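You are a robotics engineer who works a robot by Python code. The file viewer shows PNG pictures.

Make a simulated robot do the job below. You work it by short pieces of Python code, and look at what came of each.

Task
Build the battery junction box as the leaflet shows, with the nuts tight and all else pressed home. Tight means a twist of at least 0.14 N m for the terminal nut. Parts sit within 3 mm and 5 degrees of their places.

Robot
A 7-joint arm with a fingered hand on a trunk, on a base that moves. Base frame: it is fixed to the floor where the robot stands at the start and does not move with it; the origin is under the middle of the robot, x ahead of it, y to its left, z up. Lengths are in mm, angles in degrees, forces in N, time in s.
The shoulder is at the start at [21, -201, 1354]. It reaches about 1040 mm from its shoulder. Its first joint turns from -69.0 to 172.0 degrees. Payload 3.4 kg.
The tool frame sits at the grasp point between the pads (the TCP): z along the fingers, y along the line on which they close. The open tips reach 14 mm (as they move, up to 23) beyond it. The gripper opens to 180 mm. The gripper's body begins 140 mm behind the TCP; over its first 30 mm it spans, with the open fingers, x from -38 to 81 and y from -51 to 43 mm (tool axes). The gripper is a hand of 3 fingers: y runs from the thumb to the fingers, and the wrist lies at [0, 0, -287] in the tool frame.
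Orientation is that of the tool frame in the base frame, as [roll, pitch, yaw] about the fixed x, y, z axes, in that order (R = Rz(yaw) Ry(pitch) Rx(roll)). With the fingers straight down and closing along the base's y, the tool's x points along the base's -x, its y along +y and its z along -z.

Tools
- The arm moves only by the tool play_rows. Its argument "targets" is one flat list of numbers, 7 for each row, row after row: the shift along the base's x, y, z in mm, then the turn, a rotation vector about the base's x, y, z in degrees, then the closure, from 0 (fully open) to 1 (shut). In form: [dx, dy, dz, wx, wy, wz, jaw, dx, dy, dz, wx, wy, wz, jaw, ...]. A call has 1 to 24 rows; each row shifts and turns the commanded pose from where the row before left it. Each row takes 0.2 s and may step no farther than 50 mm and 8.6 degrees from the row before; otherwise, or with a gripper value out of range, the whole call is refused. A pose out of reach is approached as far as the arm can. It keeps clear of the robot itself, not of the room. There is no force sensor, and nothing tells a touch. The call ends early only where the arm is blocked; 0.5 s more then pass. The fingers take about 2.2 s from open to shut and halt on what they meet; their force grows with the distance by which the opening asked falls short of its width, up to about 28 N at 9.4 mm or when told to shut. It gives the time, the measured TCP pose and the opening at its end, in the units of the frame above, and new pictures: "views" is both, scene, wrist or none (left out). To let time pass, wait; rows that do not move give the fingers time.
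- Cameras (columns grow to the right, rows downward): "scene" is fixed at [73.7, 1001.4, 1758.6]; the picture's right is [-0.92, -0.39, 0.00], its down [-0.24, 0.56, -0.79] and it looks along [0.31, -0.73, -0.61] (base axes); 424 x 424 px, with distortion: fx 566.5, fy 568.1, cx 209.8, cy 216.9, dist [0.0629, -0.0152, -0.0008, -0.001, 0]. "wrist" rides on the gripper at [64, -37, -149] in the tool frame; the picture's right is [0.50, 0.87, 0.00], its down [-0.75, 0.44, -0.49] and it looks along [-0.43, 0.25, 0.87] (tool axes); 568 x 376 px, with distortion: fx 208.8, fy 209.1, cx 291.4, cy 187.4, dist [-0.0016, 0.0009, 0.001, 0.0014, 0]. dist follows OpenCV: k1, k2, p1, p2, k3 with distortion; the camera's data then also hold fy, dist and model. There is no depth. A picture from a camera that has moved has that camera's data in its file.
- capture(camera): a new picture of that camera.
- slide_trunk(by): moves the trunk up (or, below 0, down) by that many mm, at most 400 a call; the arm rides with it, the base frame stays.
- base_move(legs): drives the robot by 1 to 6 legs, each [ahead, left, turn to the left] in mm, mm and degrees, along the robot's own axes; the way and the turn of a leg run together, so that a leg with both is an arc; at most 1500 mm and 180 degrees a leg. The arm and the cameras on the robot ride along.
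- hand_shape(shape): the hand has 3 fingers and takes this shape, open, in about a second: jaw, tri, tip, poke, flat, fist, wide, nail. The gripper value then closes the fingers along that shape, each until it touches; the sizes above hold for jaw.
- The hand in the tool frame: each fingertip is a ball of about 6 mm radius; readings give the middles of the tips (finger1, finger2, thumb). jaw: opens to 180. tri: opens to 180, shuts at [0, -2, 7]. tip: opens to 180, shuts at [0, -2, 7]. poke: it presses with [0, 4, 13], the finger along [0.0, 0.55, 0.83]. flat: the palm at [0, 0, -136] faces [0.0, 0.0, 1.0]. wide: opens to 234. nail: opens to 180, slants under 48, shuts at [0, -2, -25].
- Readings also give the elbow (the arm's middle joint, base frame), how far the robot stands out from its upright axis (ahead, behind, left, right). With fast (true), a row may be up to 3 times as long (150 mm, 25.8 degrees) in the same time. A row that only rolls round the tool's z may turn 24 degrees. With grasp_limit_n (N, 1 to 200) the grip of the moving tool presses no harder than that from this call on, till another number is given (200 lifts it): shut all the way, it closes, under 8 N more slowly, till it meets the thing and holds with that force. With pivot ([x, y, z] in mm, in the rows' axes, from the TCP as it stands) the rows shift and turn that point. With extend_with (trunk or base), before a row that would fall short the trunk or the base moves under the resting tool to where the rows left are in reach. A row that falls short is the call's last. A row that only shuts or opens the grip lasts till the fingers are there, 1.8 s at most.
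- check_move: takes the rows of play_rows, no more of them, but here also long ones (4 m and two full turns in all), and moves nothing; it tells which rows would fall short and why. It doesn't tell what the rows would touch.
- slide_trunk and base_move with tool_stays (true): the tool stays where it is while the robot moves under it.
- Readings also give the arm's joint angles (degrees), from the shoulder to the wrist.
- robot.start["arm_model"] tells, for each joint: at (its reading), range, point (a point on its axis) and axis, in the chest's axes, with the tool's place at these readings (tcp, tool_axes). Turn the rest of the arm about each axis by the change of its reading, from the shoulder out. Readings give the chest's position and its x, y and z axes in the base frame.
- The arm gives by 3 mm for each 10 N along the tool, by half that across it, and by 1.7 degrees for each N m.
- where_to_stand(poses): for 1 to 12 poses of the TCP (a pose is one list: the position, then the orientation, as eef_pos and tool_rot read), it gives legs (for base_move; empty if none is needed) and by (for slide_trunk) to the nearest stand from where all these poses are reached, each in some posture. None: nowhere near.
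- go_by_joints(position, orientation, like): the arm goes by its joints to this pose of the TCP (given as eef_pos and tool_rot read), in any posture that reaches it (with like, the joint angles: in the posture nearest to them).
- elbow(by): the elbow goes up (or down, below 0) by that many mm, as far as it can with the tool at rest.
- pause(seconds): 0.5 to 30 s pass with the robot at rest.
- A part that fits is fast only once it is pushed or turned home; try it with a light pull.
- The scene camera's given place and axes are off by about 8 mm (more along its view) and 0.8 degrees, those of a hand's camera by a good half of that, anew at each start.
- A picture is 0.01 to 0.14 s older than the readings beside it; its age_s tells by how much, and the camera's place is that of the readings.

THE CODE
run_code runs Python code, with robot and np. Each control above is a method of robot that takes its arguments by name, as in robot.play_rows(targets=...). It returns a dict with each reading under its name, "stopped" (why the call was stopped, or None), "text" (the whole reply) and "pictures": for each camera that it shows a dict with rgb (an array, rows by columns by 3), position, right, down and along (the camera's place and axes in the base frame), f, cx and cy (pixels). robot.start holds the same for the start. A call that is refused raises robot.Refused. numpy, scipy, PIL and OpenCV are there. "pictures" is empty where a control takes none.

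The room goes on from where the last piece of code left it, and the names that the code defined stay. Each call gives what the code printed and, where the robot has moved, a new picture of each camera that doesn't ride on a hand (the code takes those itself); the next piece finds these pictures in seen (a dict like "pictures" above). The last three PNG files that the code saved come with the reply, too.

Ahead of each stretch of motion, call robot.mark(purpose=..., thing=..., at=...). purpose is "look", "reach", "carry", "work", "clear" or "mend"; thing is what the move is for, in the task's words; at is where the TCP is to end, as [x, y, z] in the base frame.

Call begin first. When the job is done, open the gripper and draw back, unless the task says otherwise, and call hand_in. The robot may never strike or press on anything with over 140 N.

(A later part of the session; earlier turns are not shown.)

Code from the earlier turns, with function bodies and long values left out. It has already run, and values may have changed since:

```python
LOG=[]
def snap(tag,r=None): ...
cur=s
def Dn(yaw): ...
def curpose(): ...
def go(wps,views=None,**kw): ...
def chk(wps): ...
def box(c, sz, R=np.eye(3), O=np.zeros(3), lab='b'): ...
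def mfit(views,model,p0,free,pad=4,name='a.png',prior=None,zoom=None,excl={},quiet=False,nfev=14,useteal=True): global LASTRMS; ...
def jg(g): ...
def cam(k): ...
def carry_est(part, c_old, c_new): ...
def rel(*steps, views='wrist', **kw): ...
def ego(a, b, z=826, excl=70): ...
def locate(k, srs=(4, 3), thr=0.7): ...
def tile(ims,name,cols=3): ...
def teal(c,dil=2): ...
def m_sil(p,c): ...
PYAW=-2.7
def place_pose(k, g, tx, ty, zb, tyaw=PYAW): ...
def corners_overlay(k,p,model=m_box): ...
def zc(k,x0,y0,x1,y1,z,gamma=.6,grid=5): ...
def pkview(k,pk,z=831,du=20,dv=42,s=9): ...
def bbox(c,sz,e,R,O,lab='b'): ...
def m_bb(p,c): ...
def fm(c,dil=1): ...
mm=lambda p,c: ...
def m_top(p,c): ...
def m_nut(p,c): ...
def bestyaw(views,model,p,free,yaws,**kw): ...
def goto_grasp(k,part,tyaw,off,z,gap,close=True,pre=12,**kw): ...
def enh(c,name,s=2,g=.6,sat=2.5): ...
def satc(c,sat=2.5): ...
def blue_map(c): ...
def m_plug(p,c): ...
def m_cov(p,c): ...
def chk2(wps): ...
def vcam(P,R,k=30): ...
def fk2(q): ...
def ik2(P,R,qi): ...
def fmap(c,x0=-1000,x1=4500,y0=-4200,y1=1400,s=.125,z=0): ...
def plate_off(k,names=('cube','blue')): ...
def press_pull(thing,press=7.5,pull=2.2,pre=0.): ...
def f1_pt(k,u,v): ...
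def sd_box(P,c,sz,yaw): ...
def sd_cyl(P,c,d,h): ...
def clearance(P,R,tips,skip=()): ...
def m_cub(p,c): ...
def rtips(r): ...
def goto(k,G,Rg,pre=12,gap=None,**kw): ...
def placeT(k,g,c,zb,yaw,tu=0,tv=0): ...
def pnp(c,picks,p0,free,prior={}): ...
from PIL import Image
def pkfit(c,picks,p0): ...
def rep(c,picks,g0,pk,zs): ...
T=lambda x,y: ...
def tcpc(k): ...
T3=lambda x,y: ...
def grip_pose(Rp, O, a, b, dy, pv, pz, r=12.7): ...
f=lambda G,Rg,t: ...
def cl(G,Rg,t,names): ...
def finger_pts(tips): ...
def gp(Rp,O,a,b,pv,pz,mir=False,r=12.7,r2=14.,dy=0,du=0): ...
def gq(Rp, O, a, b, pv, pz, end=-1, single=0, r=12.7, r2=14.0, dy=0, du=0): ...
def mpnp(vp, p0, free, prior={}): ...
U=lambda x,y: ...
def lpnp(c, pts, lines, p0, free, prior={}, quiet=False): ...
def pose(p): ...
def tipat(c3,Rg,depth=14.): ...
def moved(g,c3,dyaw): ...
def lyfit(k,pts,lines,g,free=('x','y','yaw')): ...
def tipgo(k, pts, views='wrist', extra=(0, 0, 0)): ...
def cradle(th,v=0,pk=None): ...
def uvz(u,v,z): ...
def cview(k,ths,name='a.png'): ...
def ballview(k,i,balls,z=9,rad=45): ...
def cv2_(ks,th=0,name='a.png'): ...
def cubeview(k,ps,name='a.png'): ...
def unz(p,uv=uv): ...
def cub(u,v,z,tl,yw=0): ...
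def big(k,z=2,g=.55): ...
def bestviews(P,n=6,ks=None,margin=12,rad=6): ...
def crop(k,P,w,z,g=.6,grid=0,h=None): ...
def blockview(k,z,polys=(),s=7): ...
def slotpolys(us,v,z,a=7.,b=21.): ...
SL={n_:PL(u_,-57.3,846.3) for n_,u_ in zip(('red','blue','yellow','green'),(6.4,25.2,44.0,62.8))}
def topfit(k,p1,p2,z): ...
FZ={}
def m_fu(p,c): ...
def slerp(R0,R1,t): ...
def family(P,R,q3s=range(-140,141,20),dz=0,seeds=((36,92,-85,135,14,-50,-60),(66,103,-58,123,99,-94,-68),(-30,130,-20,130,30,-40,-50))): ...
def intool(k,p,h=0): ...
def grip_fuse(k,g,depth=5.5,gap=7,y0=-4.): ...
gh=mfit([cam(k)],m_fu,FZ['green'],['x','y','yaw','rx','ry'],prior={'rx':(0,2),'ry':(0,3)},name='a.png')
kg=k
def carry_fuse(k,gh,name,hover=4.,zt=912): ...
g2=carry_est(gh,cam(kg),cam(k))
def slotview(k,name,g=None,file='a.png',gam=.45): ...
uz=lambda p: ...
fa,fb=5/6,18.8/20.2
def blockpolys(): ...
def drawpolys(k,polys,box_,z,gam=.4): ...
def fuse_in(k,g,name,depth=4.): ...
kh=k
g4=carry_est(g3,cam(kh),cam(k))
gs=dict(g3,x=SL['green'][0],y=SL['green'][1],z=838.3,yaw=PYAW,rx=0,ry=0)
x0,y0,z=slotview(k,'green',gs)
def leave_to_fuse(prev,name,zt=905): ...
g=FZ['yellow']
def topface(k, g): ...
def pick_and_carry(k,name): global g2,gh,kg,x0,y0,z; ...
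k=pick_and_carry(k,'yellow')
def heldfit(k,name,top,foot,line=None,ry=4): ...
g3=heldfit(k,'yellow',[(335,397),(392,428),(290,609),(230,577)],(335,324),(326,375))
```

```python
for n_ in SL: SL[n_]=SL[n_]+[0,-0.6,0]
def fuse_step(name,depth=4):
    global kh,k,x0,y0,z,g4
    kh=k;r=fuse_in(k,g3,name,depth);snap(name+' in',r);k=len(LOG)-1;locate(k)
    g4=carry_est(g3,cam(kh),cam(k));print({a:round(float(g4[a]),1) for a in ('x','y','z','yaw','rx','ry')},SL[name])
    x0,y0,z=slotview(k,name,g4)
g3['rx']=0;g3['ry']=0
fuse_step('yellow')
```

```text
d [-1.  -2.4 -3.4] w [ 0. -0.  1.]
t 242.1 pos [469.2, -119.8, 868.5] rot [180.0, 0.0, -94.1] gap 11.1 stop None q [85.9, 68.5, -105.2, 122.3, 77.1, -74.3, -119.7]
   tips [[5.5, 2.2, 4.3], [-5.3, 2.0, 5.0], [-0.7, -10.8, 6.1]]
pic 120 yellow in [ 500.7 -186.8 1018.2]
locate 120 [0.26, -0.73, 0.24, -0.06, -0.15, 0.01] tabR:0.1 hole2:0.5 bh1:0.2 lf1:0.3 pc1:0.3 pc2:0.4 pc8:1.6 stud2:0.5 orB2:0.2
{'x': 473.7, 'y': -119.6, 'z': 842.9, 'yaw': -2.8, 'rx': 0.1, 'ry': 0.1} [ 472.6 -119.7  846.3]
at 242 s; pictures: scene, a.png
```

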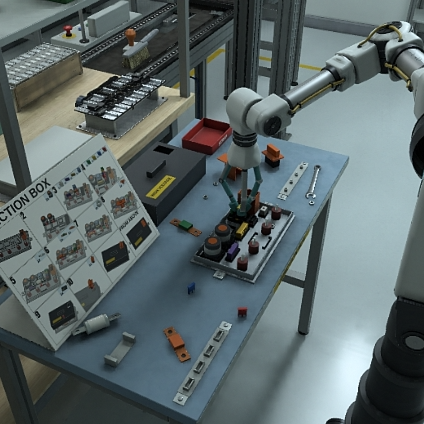

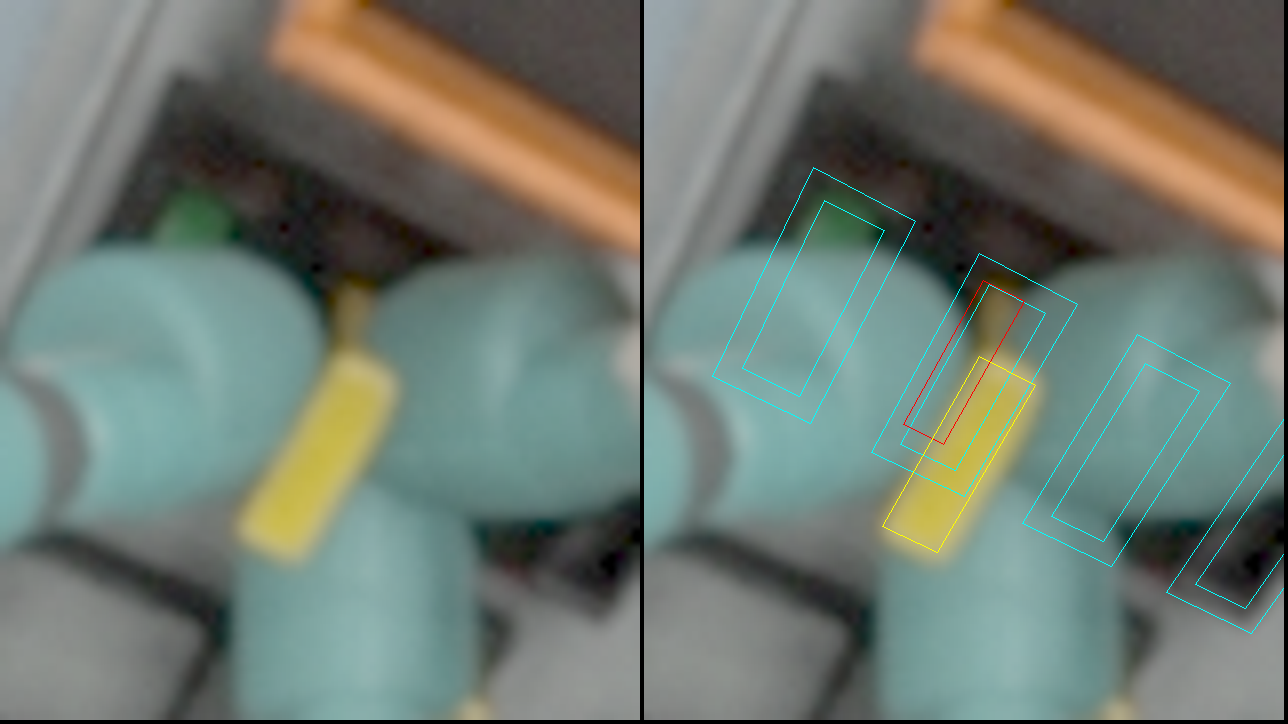

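```python
def fuse_press(name,dx=0,dy=0,down=11.5):
    global k,gs,DF
    p0,_=curpose();robot.mark(purpose='work',thing=name+' blade fuse',at=[float(p0[0]),float(p0[1]),float(p0[2]-8)])
    r=rel((dx,dy,-2,0,jg(4),1),(0,0,2-down,0,None,5),(0,0,0),grasp_limit_n=14);snap(name+' pressed',r);k=len(LOG)-1;locate(k);a=ego(-2,-1);DF=down+a[2]
    g4=carry_est(g3,cam(kh),cam(k));print({a:round(float(g4[a]),1) for a in ('x','y','z','yaw','rx','ry')},SL[name],'press N',DF/.3)
    gs=dict(g3,x=SL[name][0],y=SL[name][1],z=837.5,yaw=PYAW,rx=0,ry=0);slotview(k,name,gs)
fuse_press('yellow',-0.7,0)
```

```text
t 243.7 pos [468.8, -116.1, 861.8] rot [-179.6, -0.1, -94.2] gap 12.1 stop None q [85.0, 68.1, -105.5, 121.9, 76.1, -73.6, -119.4]
   tips [[4.3, 1.5, 4.7], [-5.3, 2.0, 5.0], [-0.3, -10.0, 5.4]]
pic 121 yellow pressed [ 500.2 -183.6 1011.8]
locate 121 [0.32, -0.89, -0.3, -0.05, 0.01, 0.06] tabR:0.5 hole2:0.3 bh1:0.8 pc1:0.5 pc2:0.4 pc8:1.7 stud2:0.6 orB2:0.1
ego 120->121 TCP shift [-0.13, 1.84, -6.45] turn [-0.4, -0.32, 0.01] n 79 med 0.19
{'x': 473.8, 'y': -117.9, 'z': 836.4, 'yaw': -2.8, 'rx': -0.3, 'ry': -0.1} [ 472.6 -119.7  846.3] press N 16.848118274348877
at 244 s; pictures: scene, a.png
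```

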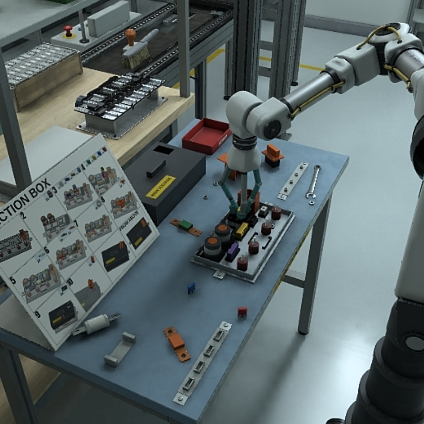

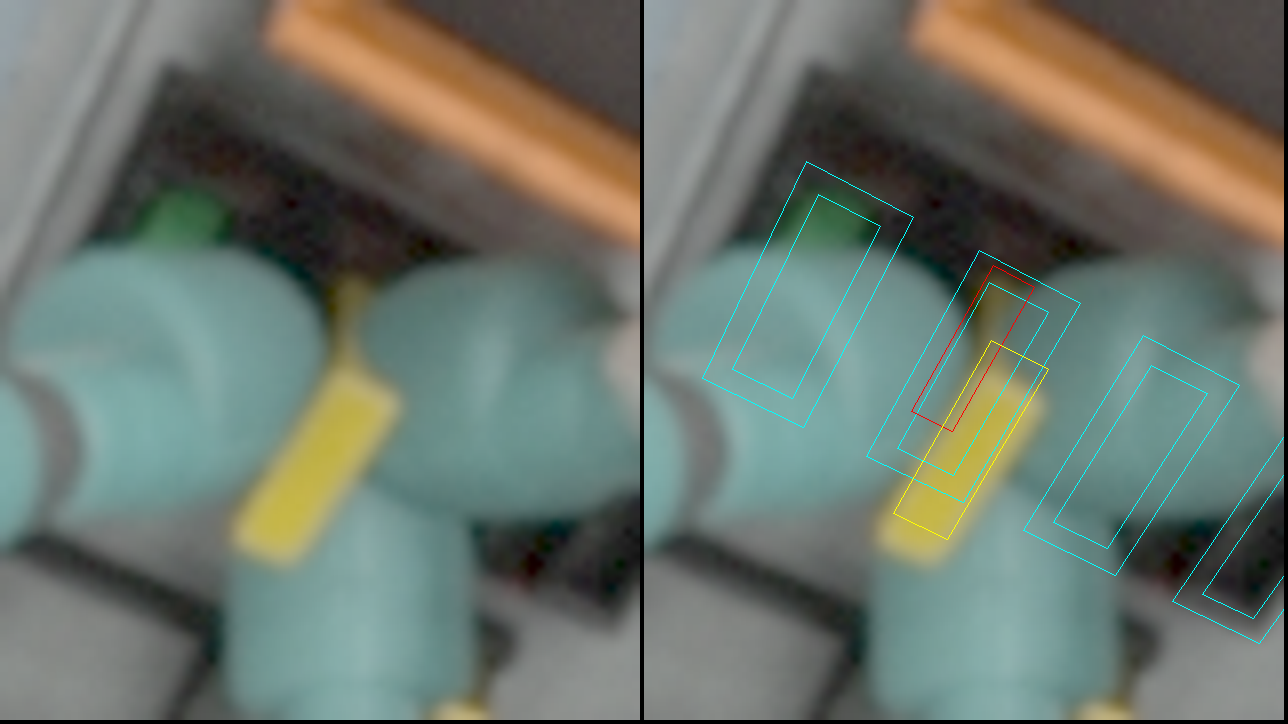

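```python
r=rel((-0.5,-2.6,0,0,None,2),(0,0,-1.0,0,None,1),(0,0,0));snap('yellow pressed 2',r);k=len(LOG)-1;locate(k);a=ego(-2,-1)
slotview(k,'yellow',gs,'a.png')
DF=DF+1.0+a[2];print('press N',DF/.3)
r=rel((0,1.0,DF+1.6,0,None,2),(0,0,0));snap('yellow pull',r);k=len(LOG)-1;locate(k);b=ego(-2,-1)
slotview(k,'yellow',gs,'b.png')
```

```text
t 245.3 pos [470.1, -119.4, 860.3] rot [-179.7, -0.2, -94.1] gap 12.1 stop None q [84.8, 68.2, -105.5, 121.7, 76.0, -73.5, -119.7]
   tips [[3.5, 3.0, 5.3], [-4.8, 2.7, 4.3], [0.4, -8.5, 5.2]]
pic 122 yellow pressed 2 [ 501.  -184.2 1010.5]
locate 122 [0.38, -0.8, -0.23, -0.02, 0.02, -0.0] tabR:0.4 hole2:0.3 bh1:0.5 pc1:0.3 pc2:0.4 pc8:1.7 stud2:0.8 orB2:0.2
ego 121->122 TCP shift [0.55, -0.62, -1.48] turn [-0.19, -0.01, 0.09] n 68 med 0.10
press N 15.259154561720502
t 246.1 pos [469.3, -118.2, 862.2] rot [-179.8, 0.2, -94.1] gap 11.9 stop None q [84.9, 68.5, -105.3, 121.9, 76.4, -73.5, -119.9]
   tips [[3.5, 3.0, 5.3], [-4.8, 2.7, 4.3], [-0.5, -9.9, 5.4]]
pic 123 yellow pull [ 499.3 -185.1 1012. ]
locate 123 [-0.65, -2.24, 0.5, -0.01, -0.04, 0.06] tabR:0.3 hole2:0.4 bh1:0.3 pc1:0.5 pc2:0.6 pc8:1.8 stud2:0.6 orB2:0.1
ego 122->123 TCP shift [-0.62, -0.19, 0.68] turn [0.41, 0.14, -0.04] n 77 med 0.10
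at 246 s; pictures: scene, a.png, b.png
```

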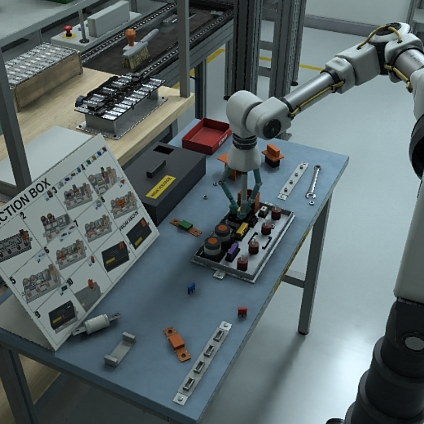

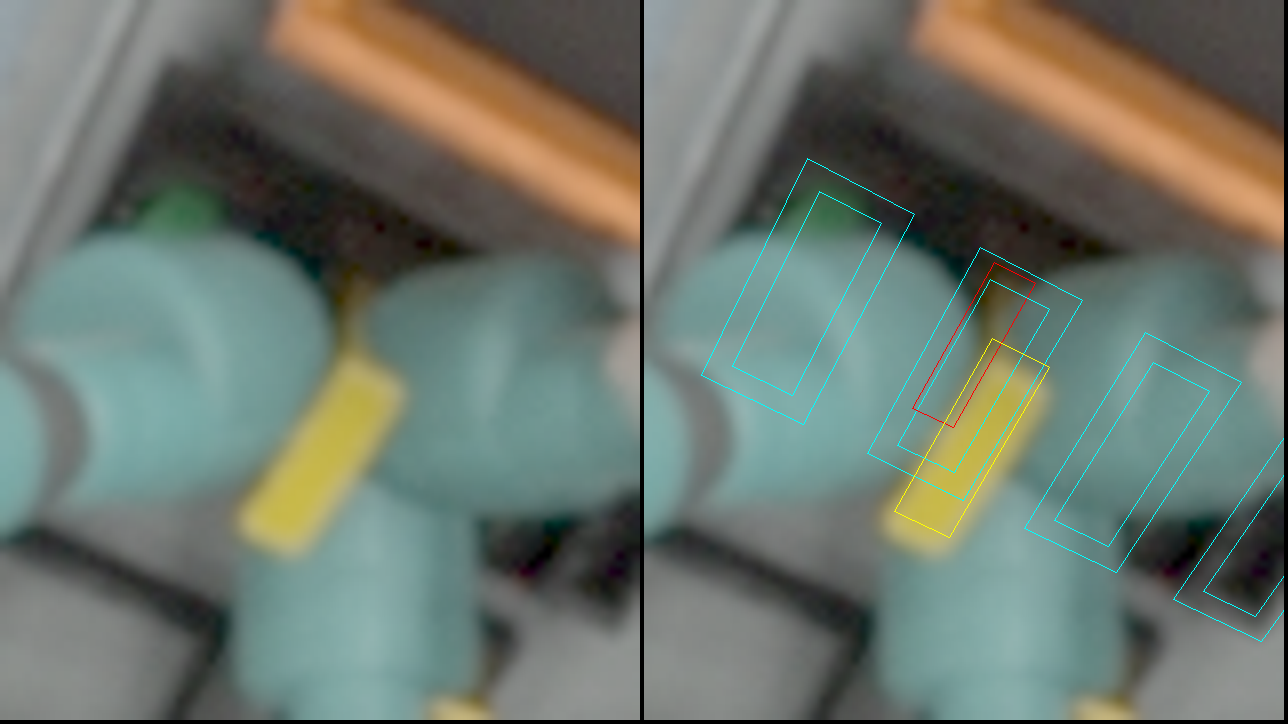

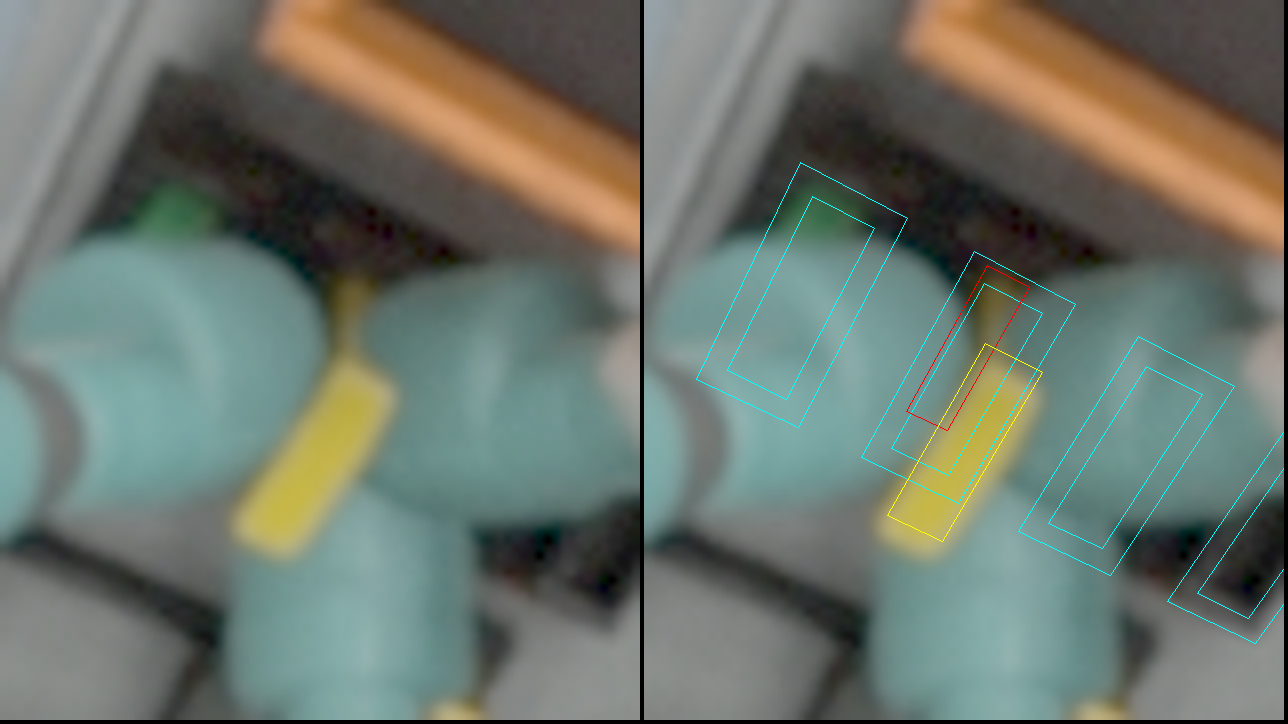

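```python
def leave_to_fuse(prev,name,zt=905):
    p0,R0=curpose();g=FZ[name];Rg=Dn(g['yaw']+270);G=np.array([g['x'],g['y'],858])-Rg@[0,-3.2,0]
    robot.mark(purpose='clear',thing=prev+' blade fuse',at=[float(p0[0]),float(p0[1]),885.])
    r=rel((0,0,-0.9,0,jg(15),2),(0,0,0),(0,0,6,0,None,1),(0,0,20,0,None,1));snap('left '+prev,r);k=len(LOG)-1;locate(k)
    p0,R0=curpose();d=G-p0;d[2]=0;u_=d/np.linalg.norm(d)
    robot.mark(purpose='reach',thing=name+' blade fuse',at=[float(G[0]),float(G[1]),846.])
    r=go([(np.r_[(p0+u_*25)[:2],zt],slerp(R0,Rg,.07),None,45),(np.r_[(G-u_*35)[:2],zt],slerp(R0,Rg,.92),jg(28),45),(G+[0,0,16],Rg,None,45),(G,Rg,None,16)],views='wrist',grasp_limit_n=8)
    snap('above '+name,r);k=len(LOG)-1;locate(k)
    FZ[name]=mfit([cam(k)],m_fu,FZ[name],['x','y','yaw'],name='a.png',prior={'yaw':(g['yaw'],1.5)});print(tcpc(k)[0],intool(k,FZ[name],24))
    tile([zc(k-1,200,60,380,230,4,.5,0),zc(k,200,60,380,230,4,.6,0)],'b.png',2)
    return k
k=leave_to_fuse('yellow','blue')
```

```text
t 247.8 pos [467.1, -120.9, 885.7] rot [-180.0, 0.2, -94.1] gap 16.1 stop None q [86.7, 69.6, -103.5, 123.4, 78.7, -76.2, -120.3]
   tips [[8.9, 5.1, 5.3], [-9.7, 4.7, 6.4], [0.2, -11.4, 7.2]]
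pic 124 left yellow [ 498.6 -187.7 1033.8]
locate 124 [0.98, -1.33, 0.05, -0.14, -0.42, 0.04] tabR:1.2 hole2:0.6 nut1:0.6 bh1:0.1 slot1:0.3 lf0:0.0 lf1:0.2 pc1:0.3 pc2:0.1 pc8:1.5 stud2:0.3 orB2:0.1
t 250.3 pos [476.5, 174.3, 858.7] rot [-179.9, 0.1, -109.1] gap 26.7 stop None q [83.1, 31.0, -103.0, 117.4, 75.6, -78.4, -72.0]
   tips [[18.4, 9.8, 6.4], [-17.7, 10.1, 7.7], [0.3, -19.8, 7.4]]
pic 125 above blue [ 489.3  103.4 1007.3]
locate 125 [-1.26, -0.31, -0.84, -0.05, -0.04, -0.05] tabL:0.6 bh2:0.5 slot1:0.1 strip2:0.2 cornerLN:0.1
x=478.37(0.30) y=173.37(0.45) yaw=-18.92(1.12) rms 3.92
[477.2 175.7 858.4] [ 1.8 -1.8 14.9]
at 250 s; pictures: scene, a.png, b.png
```

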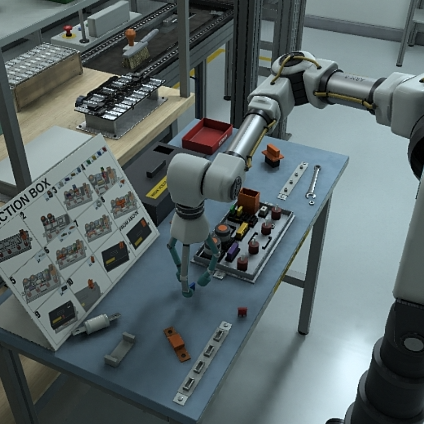

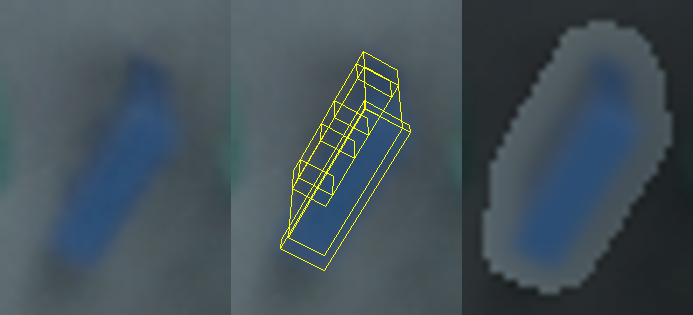

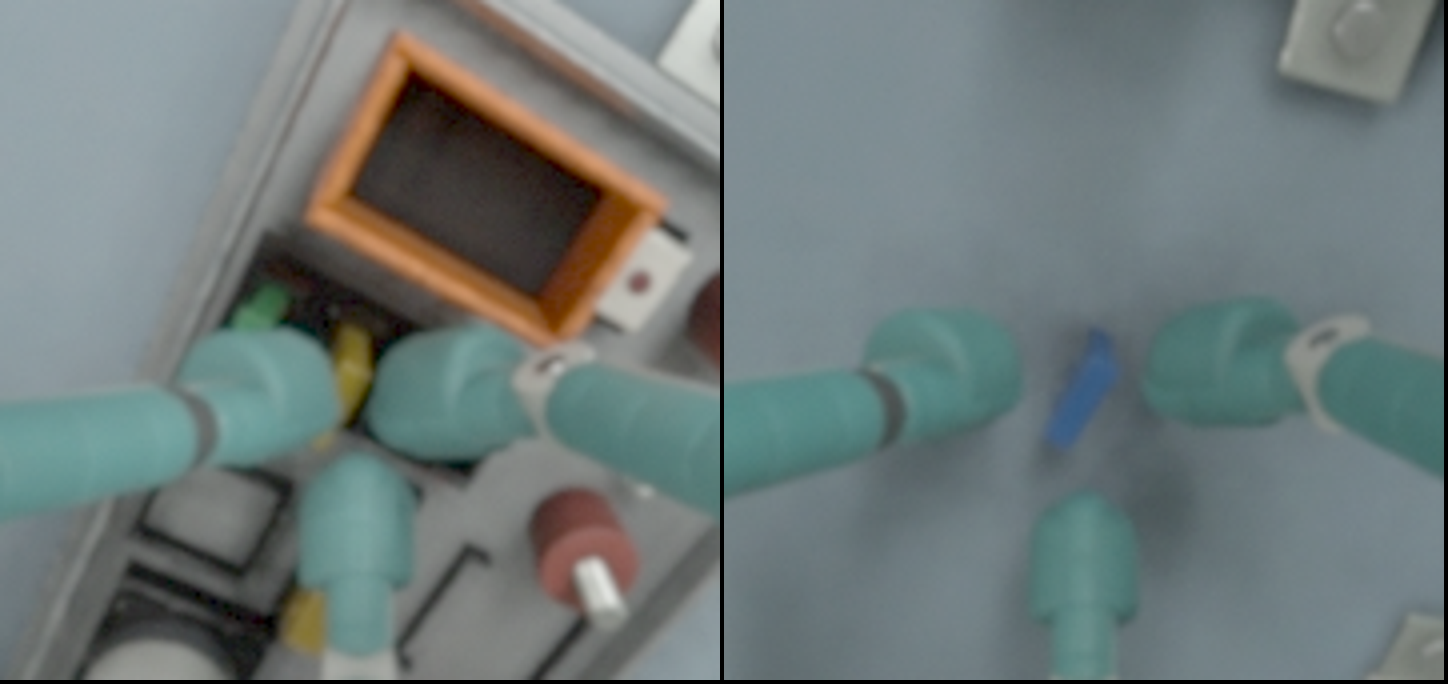

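```python
def pick_and_carry(k,name):
    global kg,gh,g2,x0,y0,z
    r=grip_fuse(k,FZ[name],depth=4.8,y0=-3.2);snap(name+' gripped',r);kg=k=len(LOG)-1;locate(k)
    P_,R_=tcpc(k);O=P_+R_@[0,-4.4,0];gh=dict(FZ[name],x=O[0],y=O[1]);print('TCP',P_)
    t=np.array(cur['fingertips']);I0=zc(k,250,130,330,210,7,.6,0)
    if not(8<cur['finger_gap']<15 and abs(t[0,1]-t[1,1])<2.8 and t[2,1]<-7.5): I0.save('b.png');print('CHECK GRIP');return k
    r=carry_fuse(k,gh,name);snap(name+' over slot',r);k=len(LOG)-1;locate(k)
    g2=carry_est(gh,cam(kg),cam(k));print({a:round(float(g2[a]),1) for a in ('x','y','z','yaw','rx','ry')},SL[name])
    x0,y0,z=slotview(k,name,g2);tile([I0,zc(k,250,130,330,210,7,.6,0)],'b.png',2);return k
k=pick_and_carry(k,'blue')
```

```text
d [ -1.8  -1.3 -13.2] w [-0.1  0.2  0.2]
t 252.6 pos [473.2, 173.1, 844.1] rot [179.9, 0.1, -108.6] gap 10.1 stop None q [81.9, 31.0, -103.8, 117.0, 74.2, -77.6, -72.5]
   tips [[5.3, 5.7, 4.9], [-4.1, 4.0, 4.4], [0.1, -8.6, 6.1]]
pic 126 blue gripped [488.4 100.6 994.3]
locate 126 [-0.52, 0.48, 0.07, -0.06, -0.17, -0.06] tabL:0.3 bh1:0.1 slot1:0.2 lf8:0.1 cornerLN:0.3
TCP [474.5 174.  845.2]
t 255.7 pos [451.2, -120.7, 876.9] rot [-180.0, -0.2, -92.8] gap 10.3 stop None q [85.4, 70.8, -104.1, 125.9, 76.5, -75.8, -119.8]
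   tips [[5.3, 5.7, 4.9], [-4.1, 4.0, 4.4], [0.1, -8.6, 6.1]]
pic 127 blue over slot [ 485.  -185.5 1027.3]
locate 127 [1.67, -0.89, 1.12, 0.02, -0.45, -0.01] tabR:0.8 hole2:0.9 nut1:0.7 bh1:0.5 pc2:0.4 pc5:1.3 pc8:0.3 stud1:2.0 orB2:0.6
{'x': 455.3, 'y': -120.4, 'z': 850.8, 'yaw': -3.4, 'rx': -0.0, 'ry': -0.2} [ 453.8 -118.9  846.3]
at 256 s; pictures: scene, a.png, b.png
```

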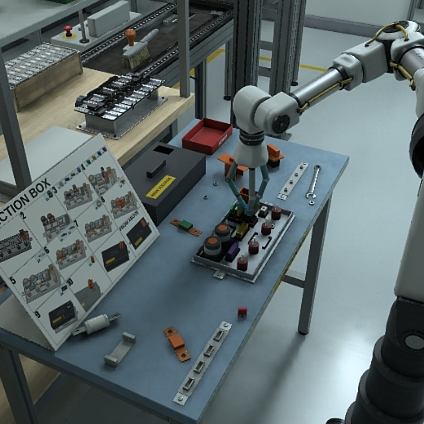

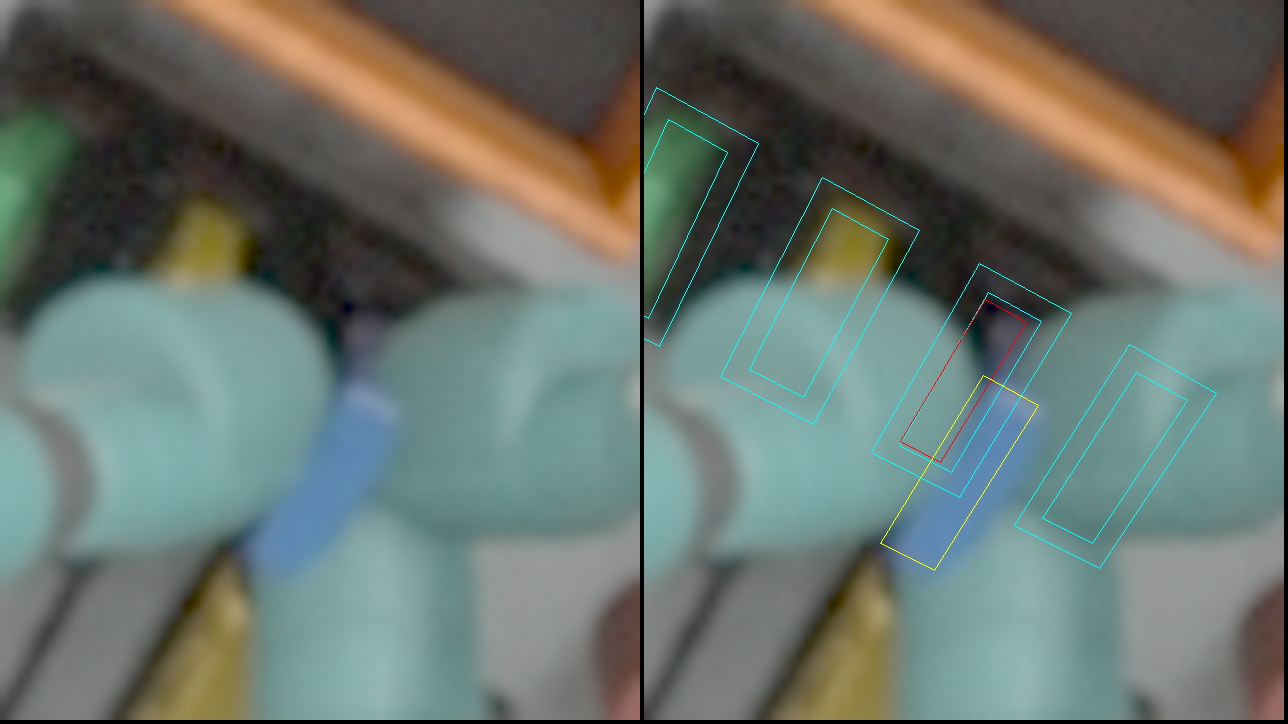

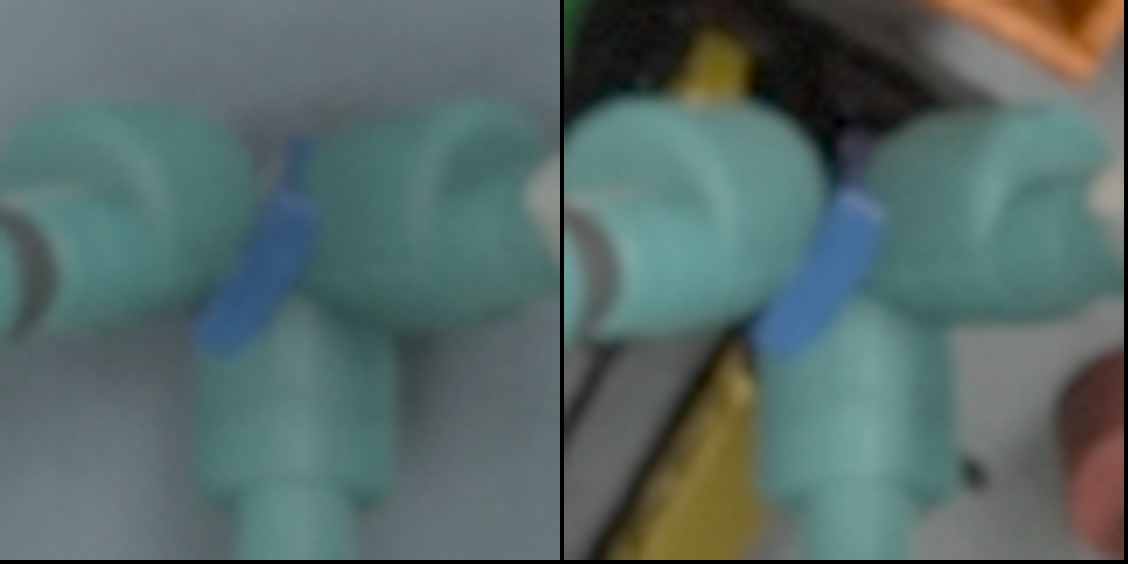

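```python
g3=heldfit(k,'blue',[(349,380),(403,411),(288,583),(236,551)],(350,309),(343,360),ry=2.5)
g3['rx']=0;g3['ry']=0
fuse_step('blue')
```

```text
{'x': 454.45, 'y': -119.44, 'z': 850.9, 'yaw': -5.16, 'rx': 1.14, 'ry': 0.48} res [-0.3  0.3 -0.3  0.4  0.3 -0.7  0.2 -0.3 -0.3  0.2  0.5  0.1  0.2  0.1]
[-1.1 -3.5  1.2] [-1.6 -3.2 25.2] off [ 0.7 -0.5  4.6]
d [-0.6  0.4 -3.4] w [ 0.  -0.   2.5]
t 257.3 pos [449.2, -119.9, 870.3] rot [180.0, -0.1, -90.3] gap 10.6 stop None q [84.6, 70.7, -104.4, 125.6, 75.8, -75.0, -122.5]
   tips [[5.3, 5.7, 4.9], [-4.1, 4.0, 4.4], [0.1, -8.6, 6.1]]
pic 128 blue in [ 486.7 -182.6 1020.5]
locate 128 [0.4, -1.77, 0.98, -0.05, -0.2, 0.05] tabR:1.5 hole2:0.3 nut1:1.3 pc5:1.4 pc8:0.2 stud1:2.0
{'x': 453.8, 'y': -118.6, 'z': 843.8, 'yaw': -2.4, 'rx': -0.1, 'ry': 0.2} [ 453.8 -118.9  846.3]
at 257 s; pictures: scene, a.png
```

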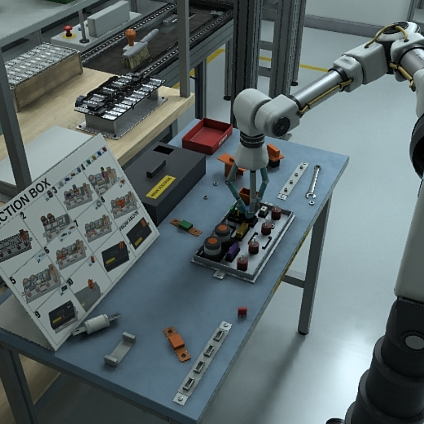

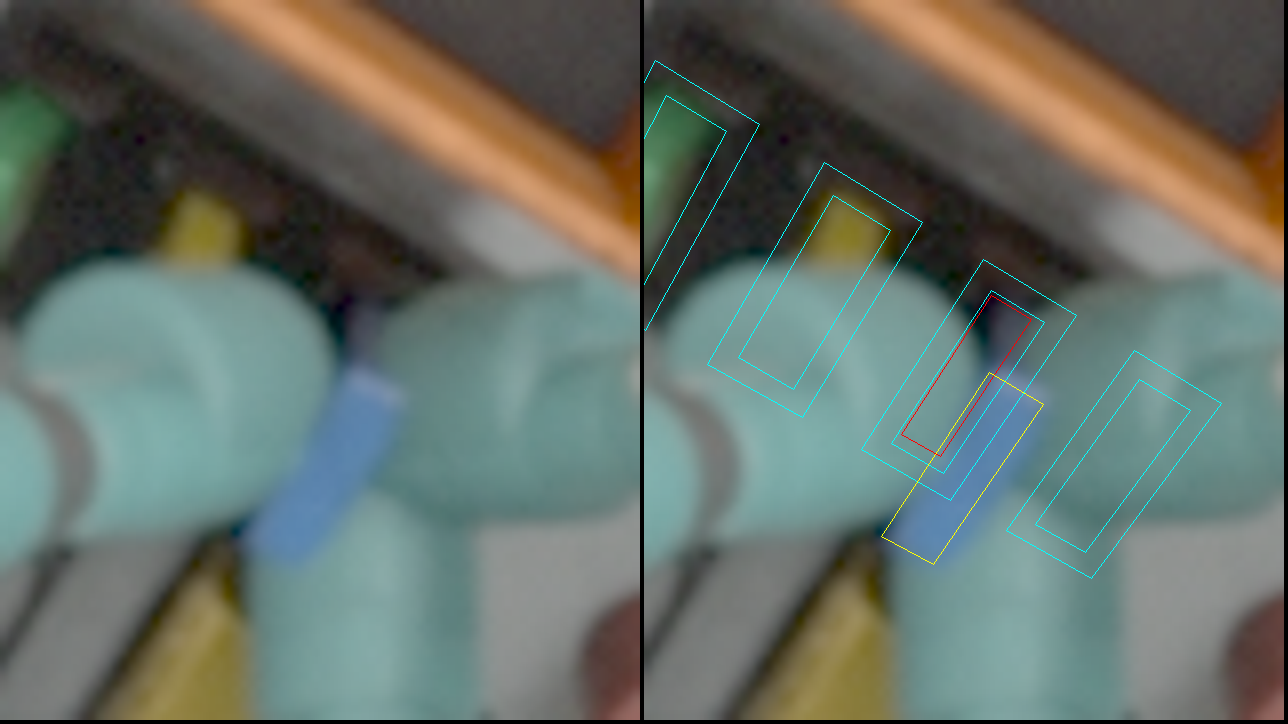

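```python
ego(-2,-1)
r=rel((0,-0.9,-1.2,0,None,1),(0,0,-1.3,0,None,1),(0,0,0));snap('blue in 2',r);k=len(LOG)-1;locate(k);ego(-2,-1)
g4=carry_est(g3,cam(kh),cam(k));print({a:round(float(g4[a]),1) for a in ('x','y','z','yaw','rx','ry')},SL['blue'])
x0,y0,z=slotview(k,'blue',g4)
```

```text
ego 127->128 TCP shift [-0.65, 0.39, -7.02] turn [-0.17, -0.12, 2.66] n 84 med 0.27
t 258.0 pos [451.0, -120.3, 869.2] rot [-179.9, -0.1, -90.3] gap 11.0 stop None q [84.4, 70.7, -104.4, 125.5, 75.6, -74.8, -122.5]
   tips [[5.3, 5.7, 4.9], [-4.8, 4.6, 4.4], [0.1, -8.6, 6.1]]
pic 129 blue in 2 [ 486.3 -183.5 1018.2]
locate 129 [0.89, -0.7, -0.43, 0.0, -0.37, -0.01] tabR:1.4 hole2:1.0 nut1:0.4 fh1:0.5 pc5:1.1 pc8:0.1 stud1:2.1
ego 128->129 TCP shift [0.19, -0.05, -0.79] turn [-0.02, -0.15, 0.01] n 86 med 0.05
{'x': 454.1, 'y': -119.0, 'z': 843.2, 'yaw': -2.5, 'rx': 0.0, 'ry': -0.2} [ 453.8 -118.9  846.3]
at 258 s; pictures: scene, a.png
```

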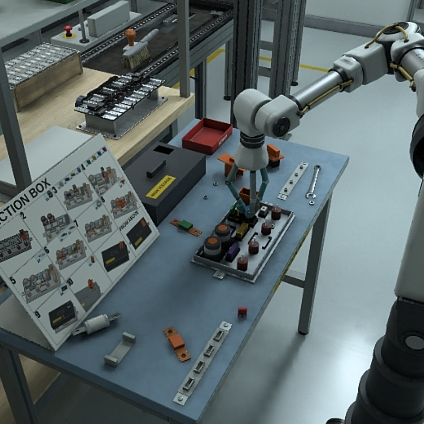

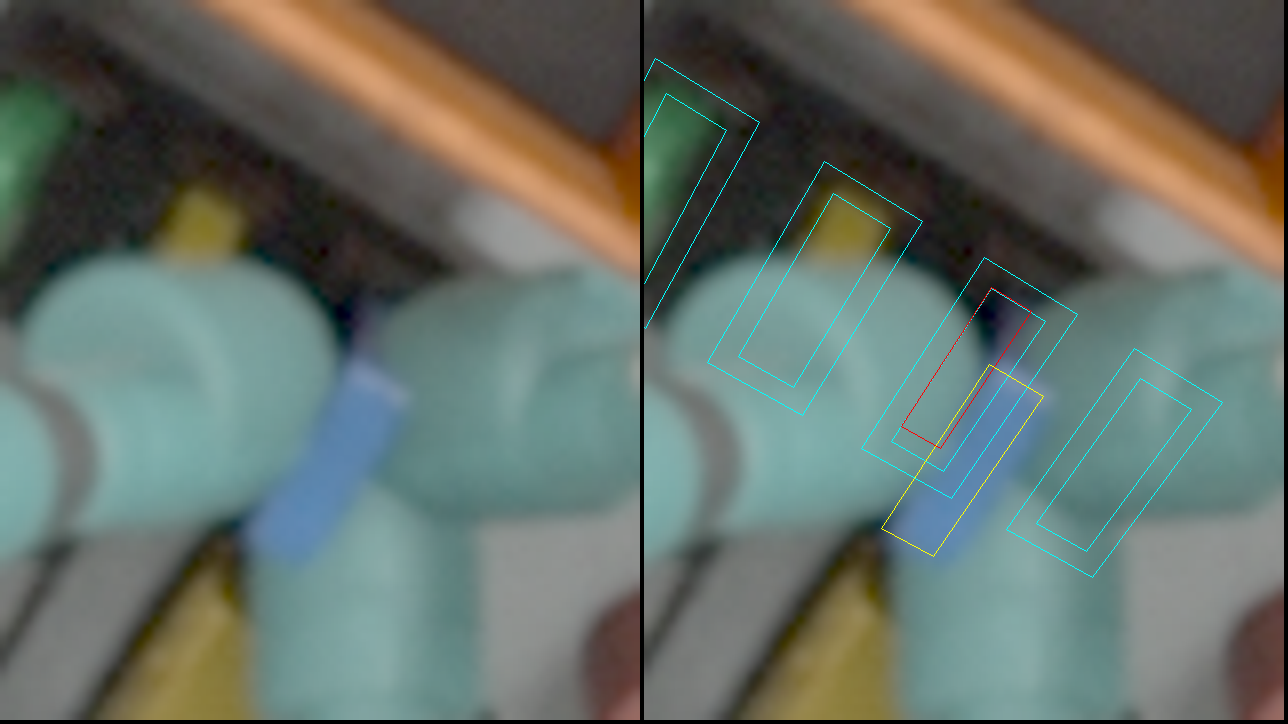

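```python
robot.mark(purpose='mend',thing='blue blade fuse',at=[451.5,-120.5,871])
r=rel((0,0,4.3,0,None,1),(1.2,-0.2,0,0,None,1),(0,0,0));snap('blue unloaded',r);k=len(LOG)-1;locate(k);ego(-2,-1)
g2=carry_est(g3,cam(kh),cam(k));print({a:round(float(g2[a]),1) for a in ('x','y','z','yaw','rx','ry')},SL['blue'])
x0,y0,z=slotview(k,'blue',g2)
def chan(k,box_,w,z=14,lo=0,hi=40):
    x0,y0,x1,y1=box_;a=LOG[k]['rgb'][y0:y1,x0:x1].astype(float)@np.array(w);return Image.fromarray(np.clip((a-lo)/(hi-lo)*255,0,255).astype('u1')).resize(((x1-x0)*z,(y1-y0)*z),Image.BICUBIC).convert('RGB')
tile([chan(k_,(275,135,315,185),(0,-1,1),12,-10,30) for k_ in (126,127,129,k)],'b.png',4)
```

```text
t 258.7 pos [450.2, -120.1, 870.0] rot [179.9, 0.0, -90.3] gap 11.0 stop None q [84.5, 70.8, -104.2, 125.5, 75.9, -75.0, -122.7]
   tips [[5.3, 5.7, 4.9], [-4.2, 4.0, 4.2], [0.1, -8.6, 6.1]]
pic 130 blue unloaded [ 486.9 -183.8 1020.9]
locate 130 [1.24, -1.77, 1.38, -0.01, -0.43, 0.08] tabR:1.1 hole2:0.5 nut1:0.8 pc5:1.1 pc8:0.2 stud1:2.3
ego 129->130 TCP shift [-0.27, -0.37, 0.62] turn [0.05, 0.23, -0.01] n 87 med 0.08
{'x': 453.7, 'y': -119.4, 'z': 843.9, 'yaw': -2.5, 'rx': 0.0, 'ry': 0.1} [ 453.8 -118.9  846.3]
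at 259 s; pictures: scene, a.png, b.png
```

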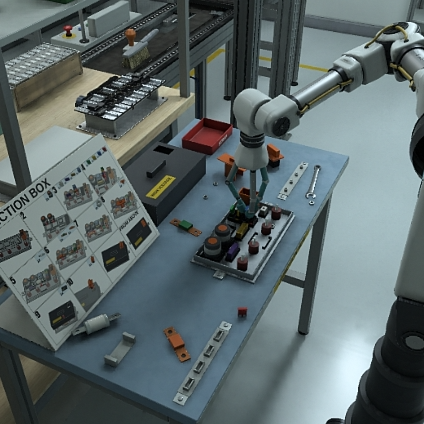

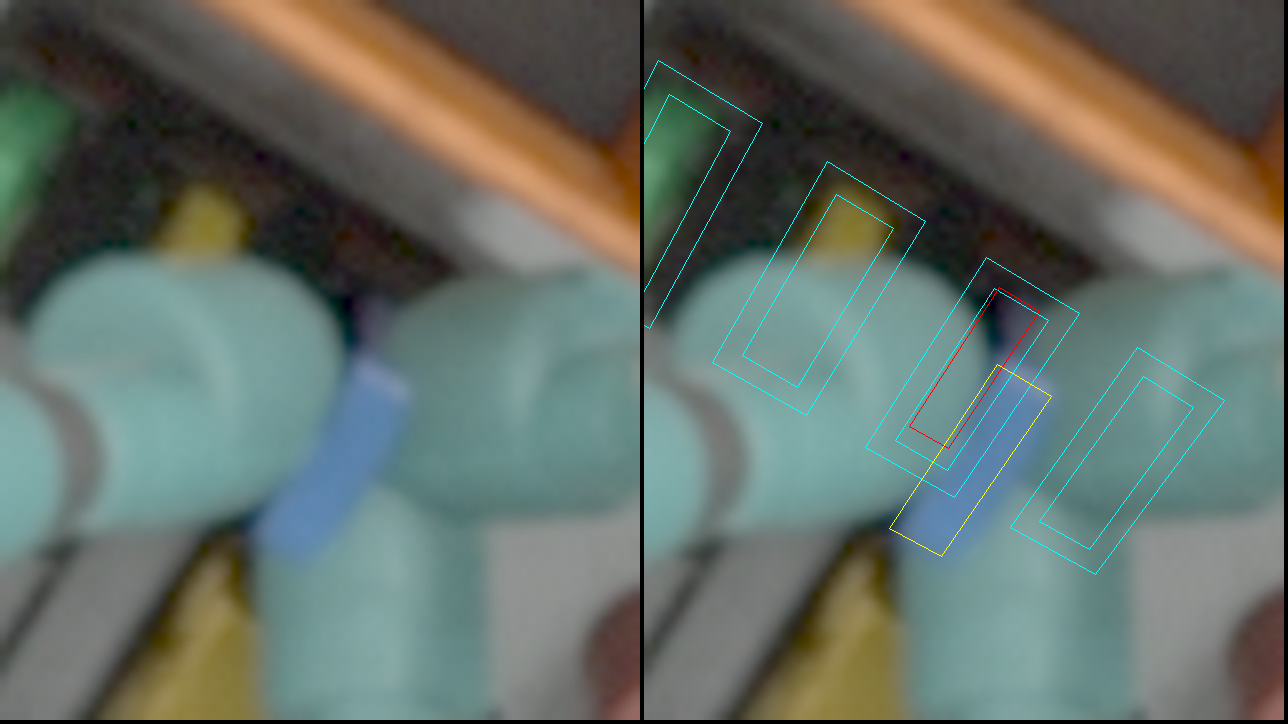

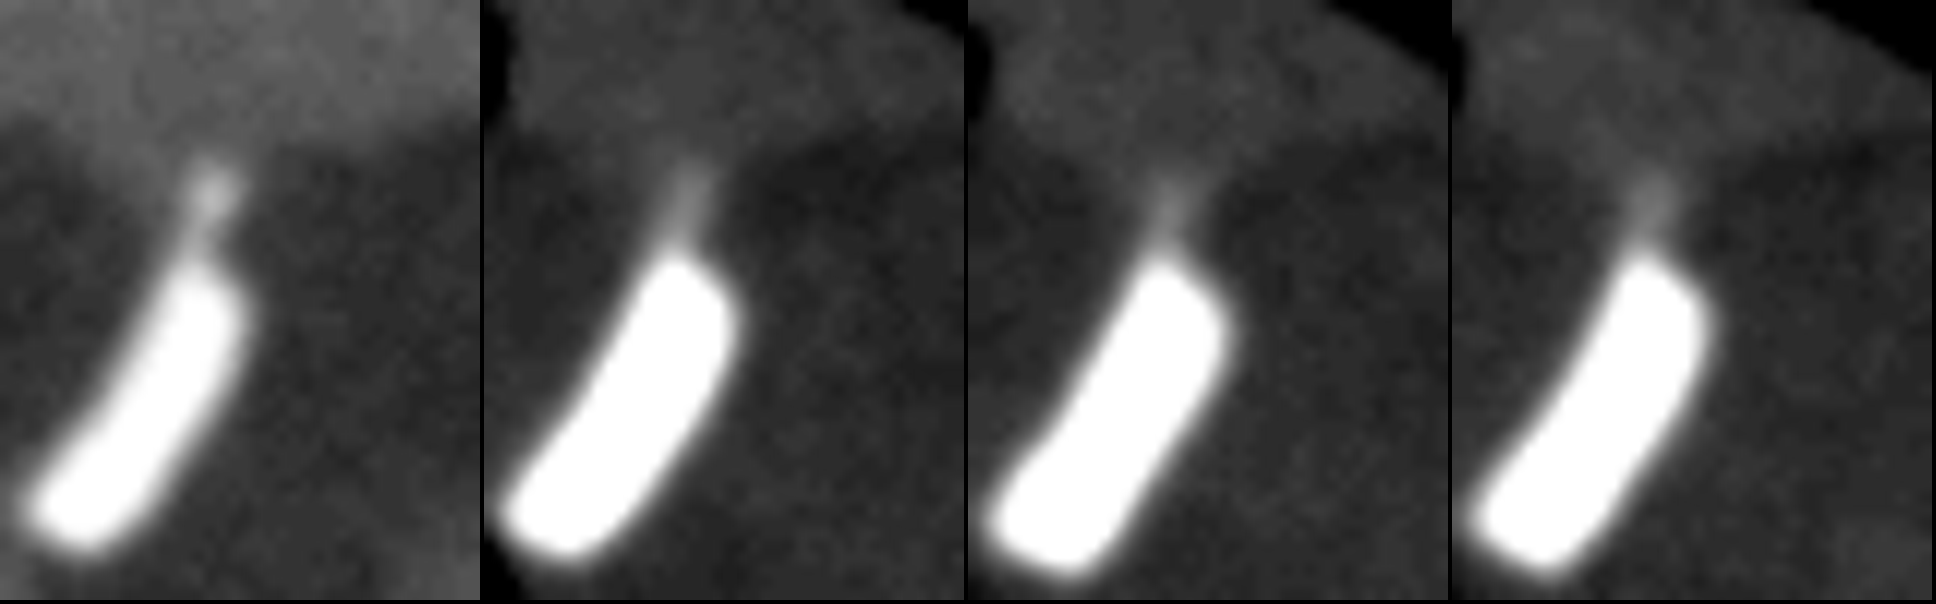

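```python
r=rel((0,0,1.5,0,None,1),(0.7,-0.3,0,0,None,1),(0,0,0));snap('blue shifted',r);k=len(LOG)-1;locate(k);ego(-2,-1)
g2=carry_est(g3,cam(kh),cam(k));print({a:round(float(g2[a]),1) for a in ('x','y','z','yaw','rx','ry')},SL['blue'])
x0,y0,z=slotview(k,'blue',g2)
```

```text
t 259.5 pos [451.6, -119.3, 870.6] rot [179.8, 0.0, -90.2] gap 10.9 stop None q [84.6, 70.6, -104.1, 125.4, 76.1, -75.2, -122.7]
   tips [[5.3, 5.7, 4.9], [-3.8, 4.2, 4.7], [0.1, -8.6, 6.1]]
pic 131 blue shifted [ 487.4 -185.3 1019.6]
locate 131 [-0.23, -0.06, 0.54, -0.09, -0.34, -0.03] tabR:1.3 hole2:0.2 nut1:0.6 pc5:1.7 pc8:0.9 stud1:1.5
ego 130->131 TCP shift [1.53, -0.17, 0.98] turn [-0.02, 0.1, -0.05] n 84 med 0.09
{'x': 454.6, 'y': -119.5, 'z': 844.2, 'yaw': -2.5, 'rx': -0.0, 'ry': 0.2} [ 453.8 -118.9  846.3]
at 260 s; pictures: scene, a.png
```

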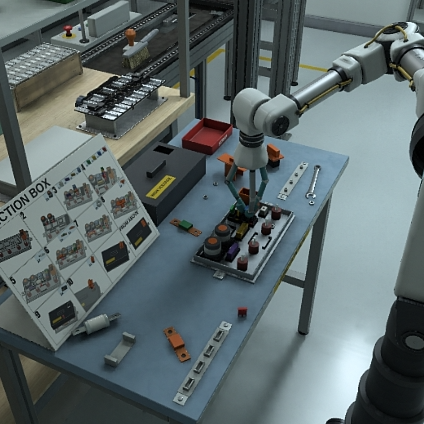

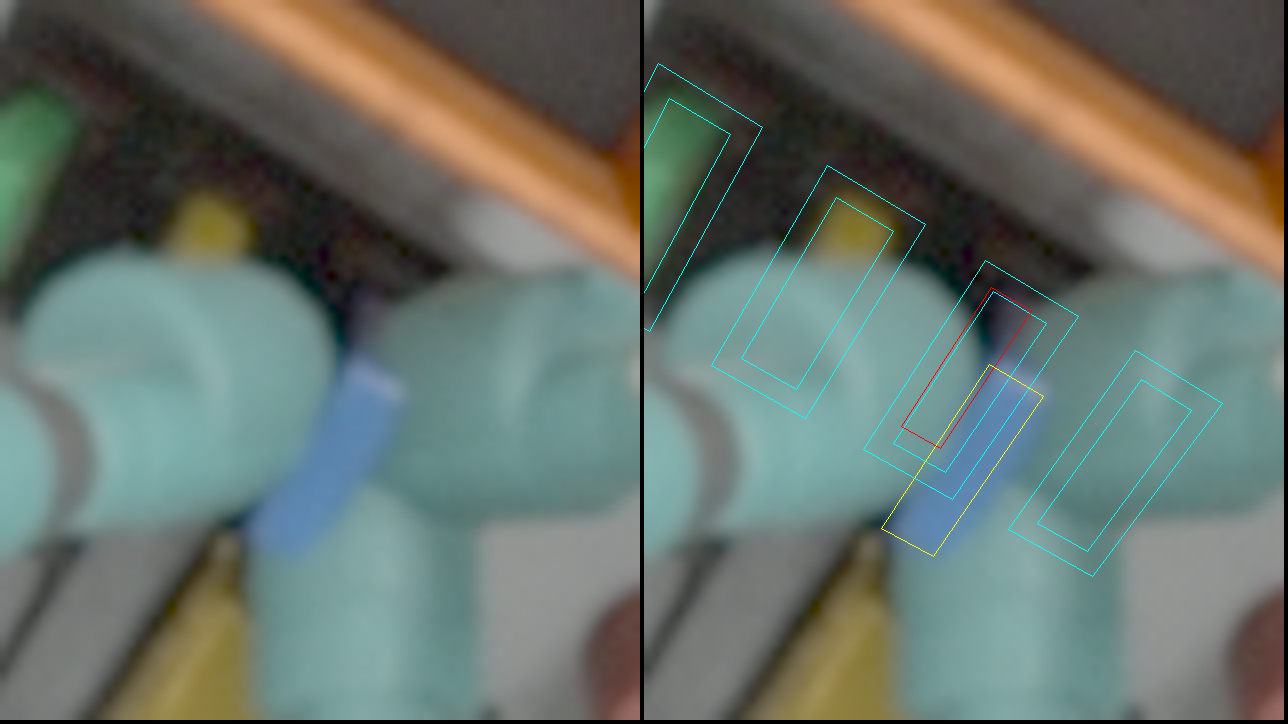

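```python
robot.mark(purpose='carry',thing='blue blade fuse',at=[452,-120,866])
r=rel((0.4,0,-1.5,0,None,1),(0.6,-0.4,-1.0,0,None,1),(-0.9,0.4,-1.0,0,None,1),(0,-0.3,-1.0,0,None,1),(0,0,0));snap('blue in 3',r);k=len(LOG)-1;locate(k);ego(-2,-1)
g4=carry_est(g3,cam(kh),cam(k));print({a:round(float(g4[a]),1) for a in ('x','y','z','yaw','rx','ry')},SL['blue'])
x0,y0,z=slotview(k,'blue',g4)
```

```text
t 260.6 pos [450.8, -119.7, 868.2] rot [-180.0, -0.1, -90.2] gap 10.9 stop None q [84.2, 70.5, -104.2, 125.2, 75.7, -74.8, -122.6]
   tips [[5.3, 5.7, 4.9], [-3.8, 4.2, 4.7], [0.1, -8.6, 6.1]]
pic 132 blue in 3 [ 488.7 -182.8 1017.2]
locate 132 [1.45, -1.3, -0.22, 0.01, -0.4, 0.03] tabR:1.4 hole2:0.3 nut1:0.4 pc5:1.2 pc8:0.2 stud1:2.5
ego 131->132 TCP shift [0.3, 0.61, -2.95] turn [-0.12, -0.17, 0.03] n 84 med 0.12
{'x': 455.6, 'y': -119.0, 'z': 841.8, 'yaw': -2.5, 'rx': 0.0, 'ry': 0.1} [ 453.8 -118.9  846.3]
at 261 s; pictures: scene, a.png
```

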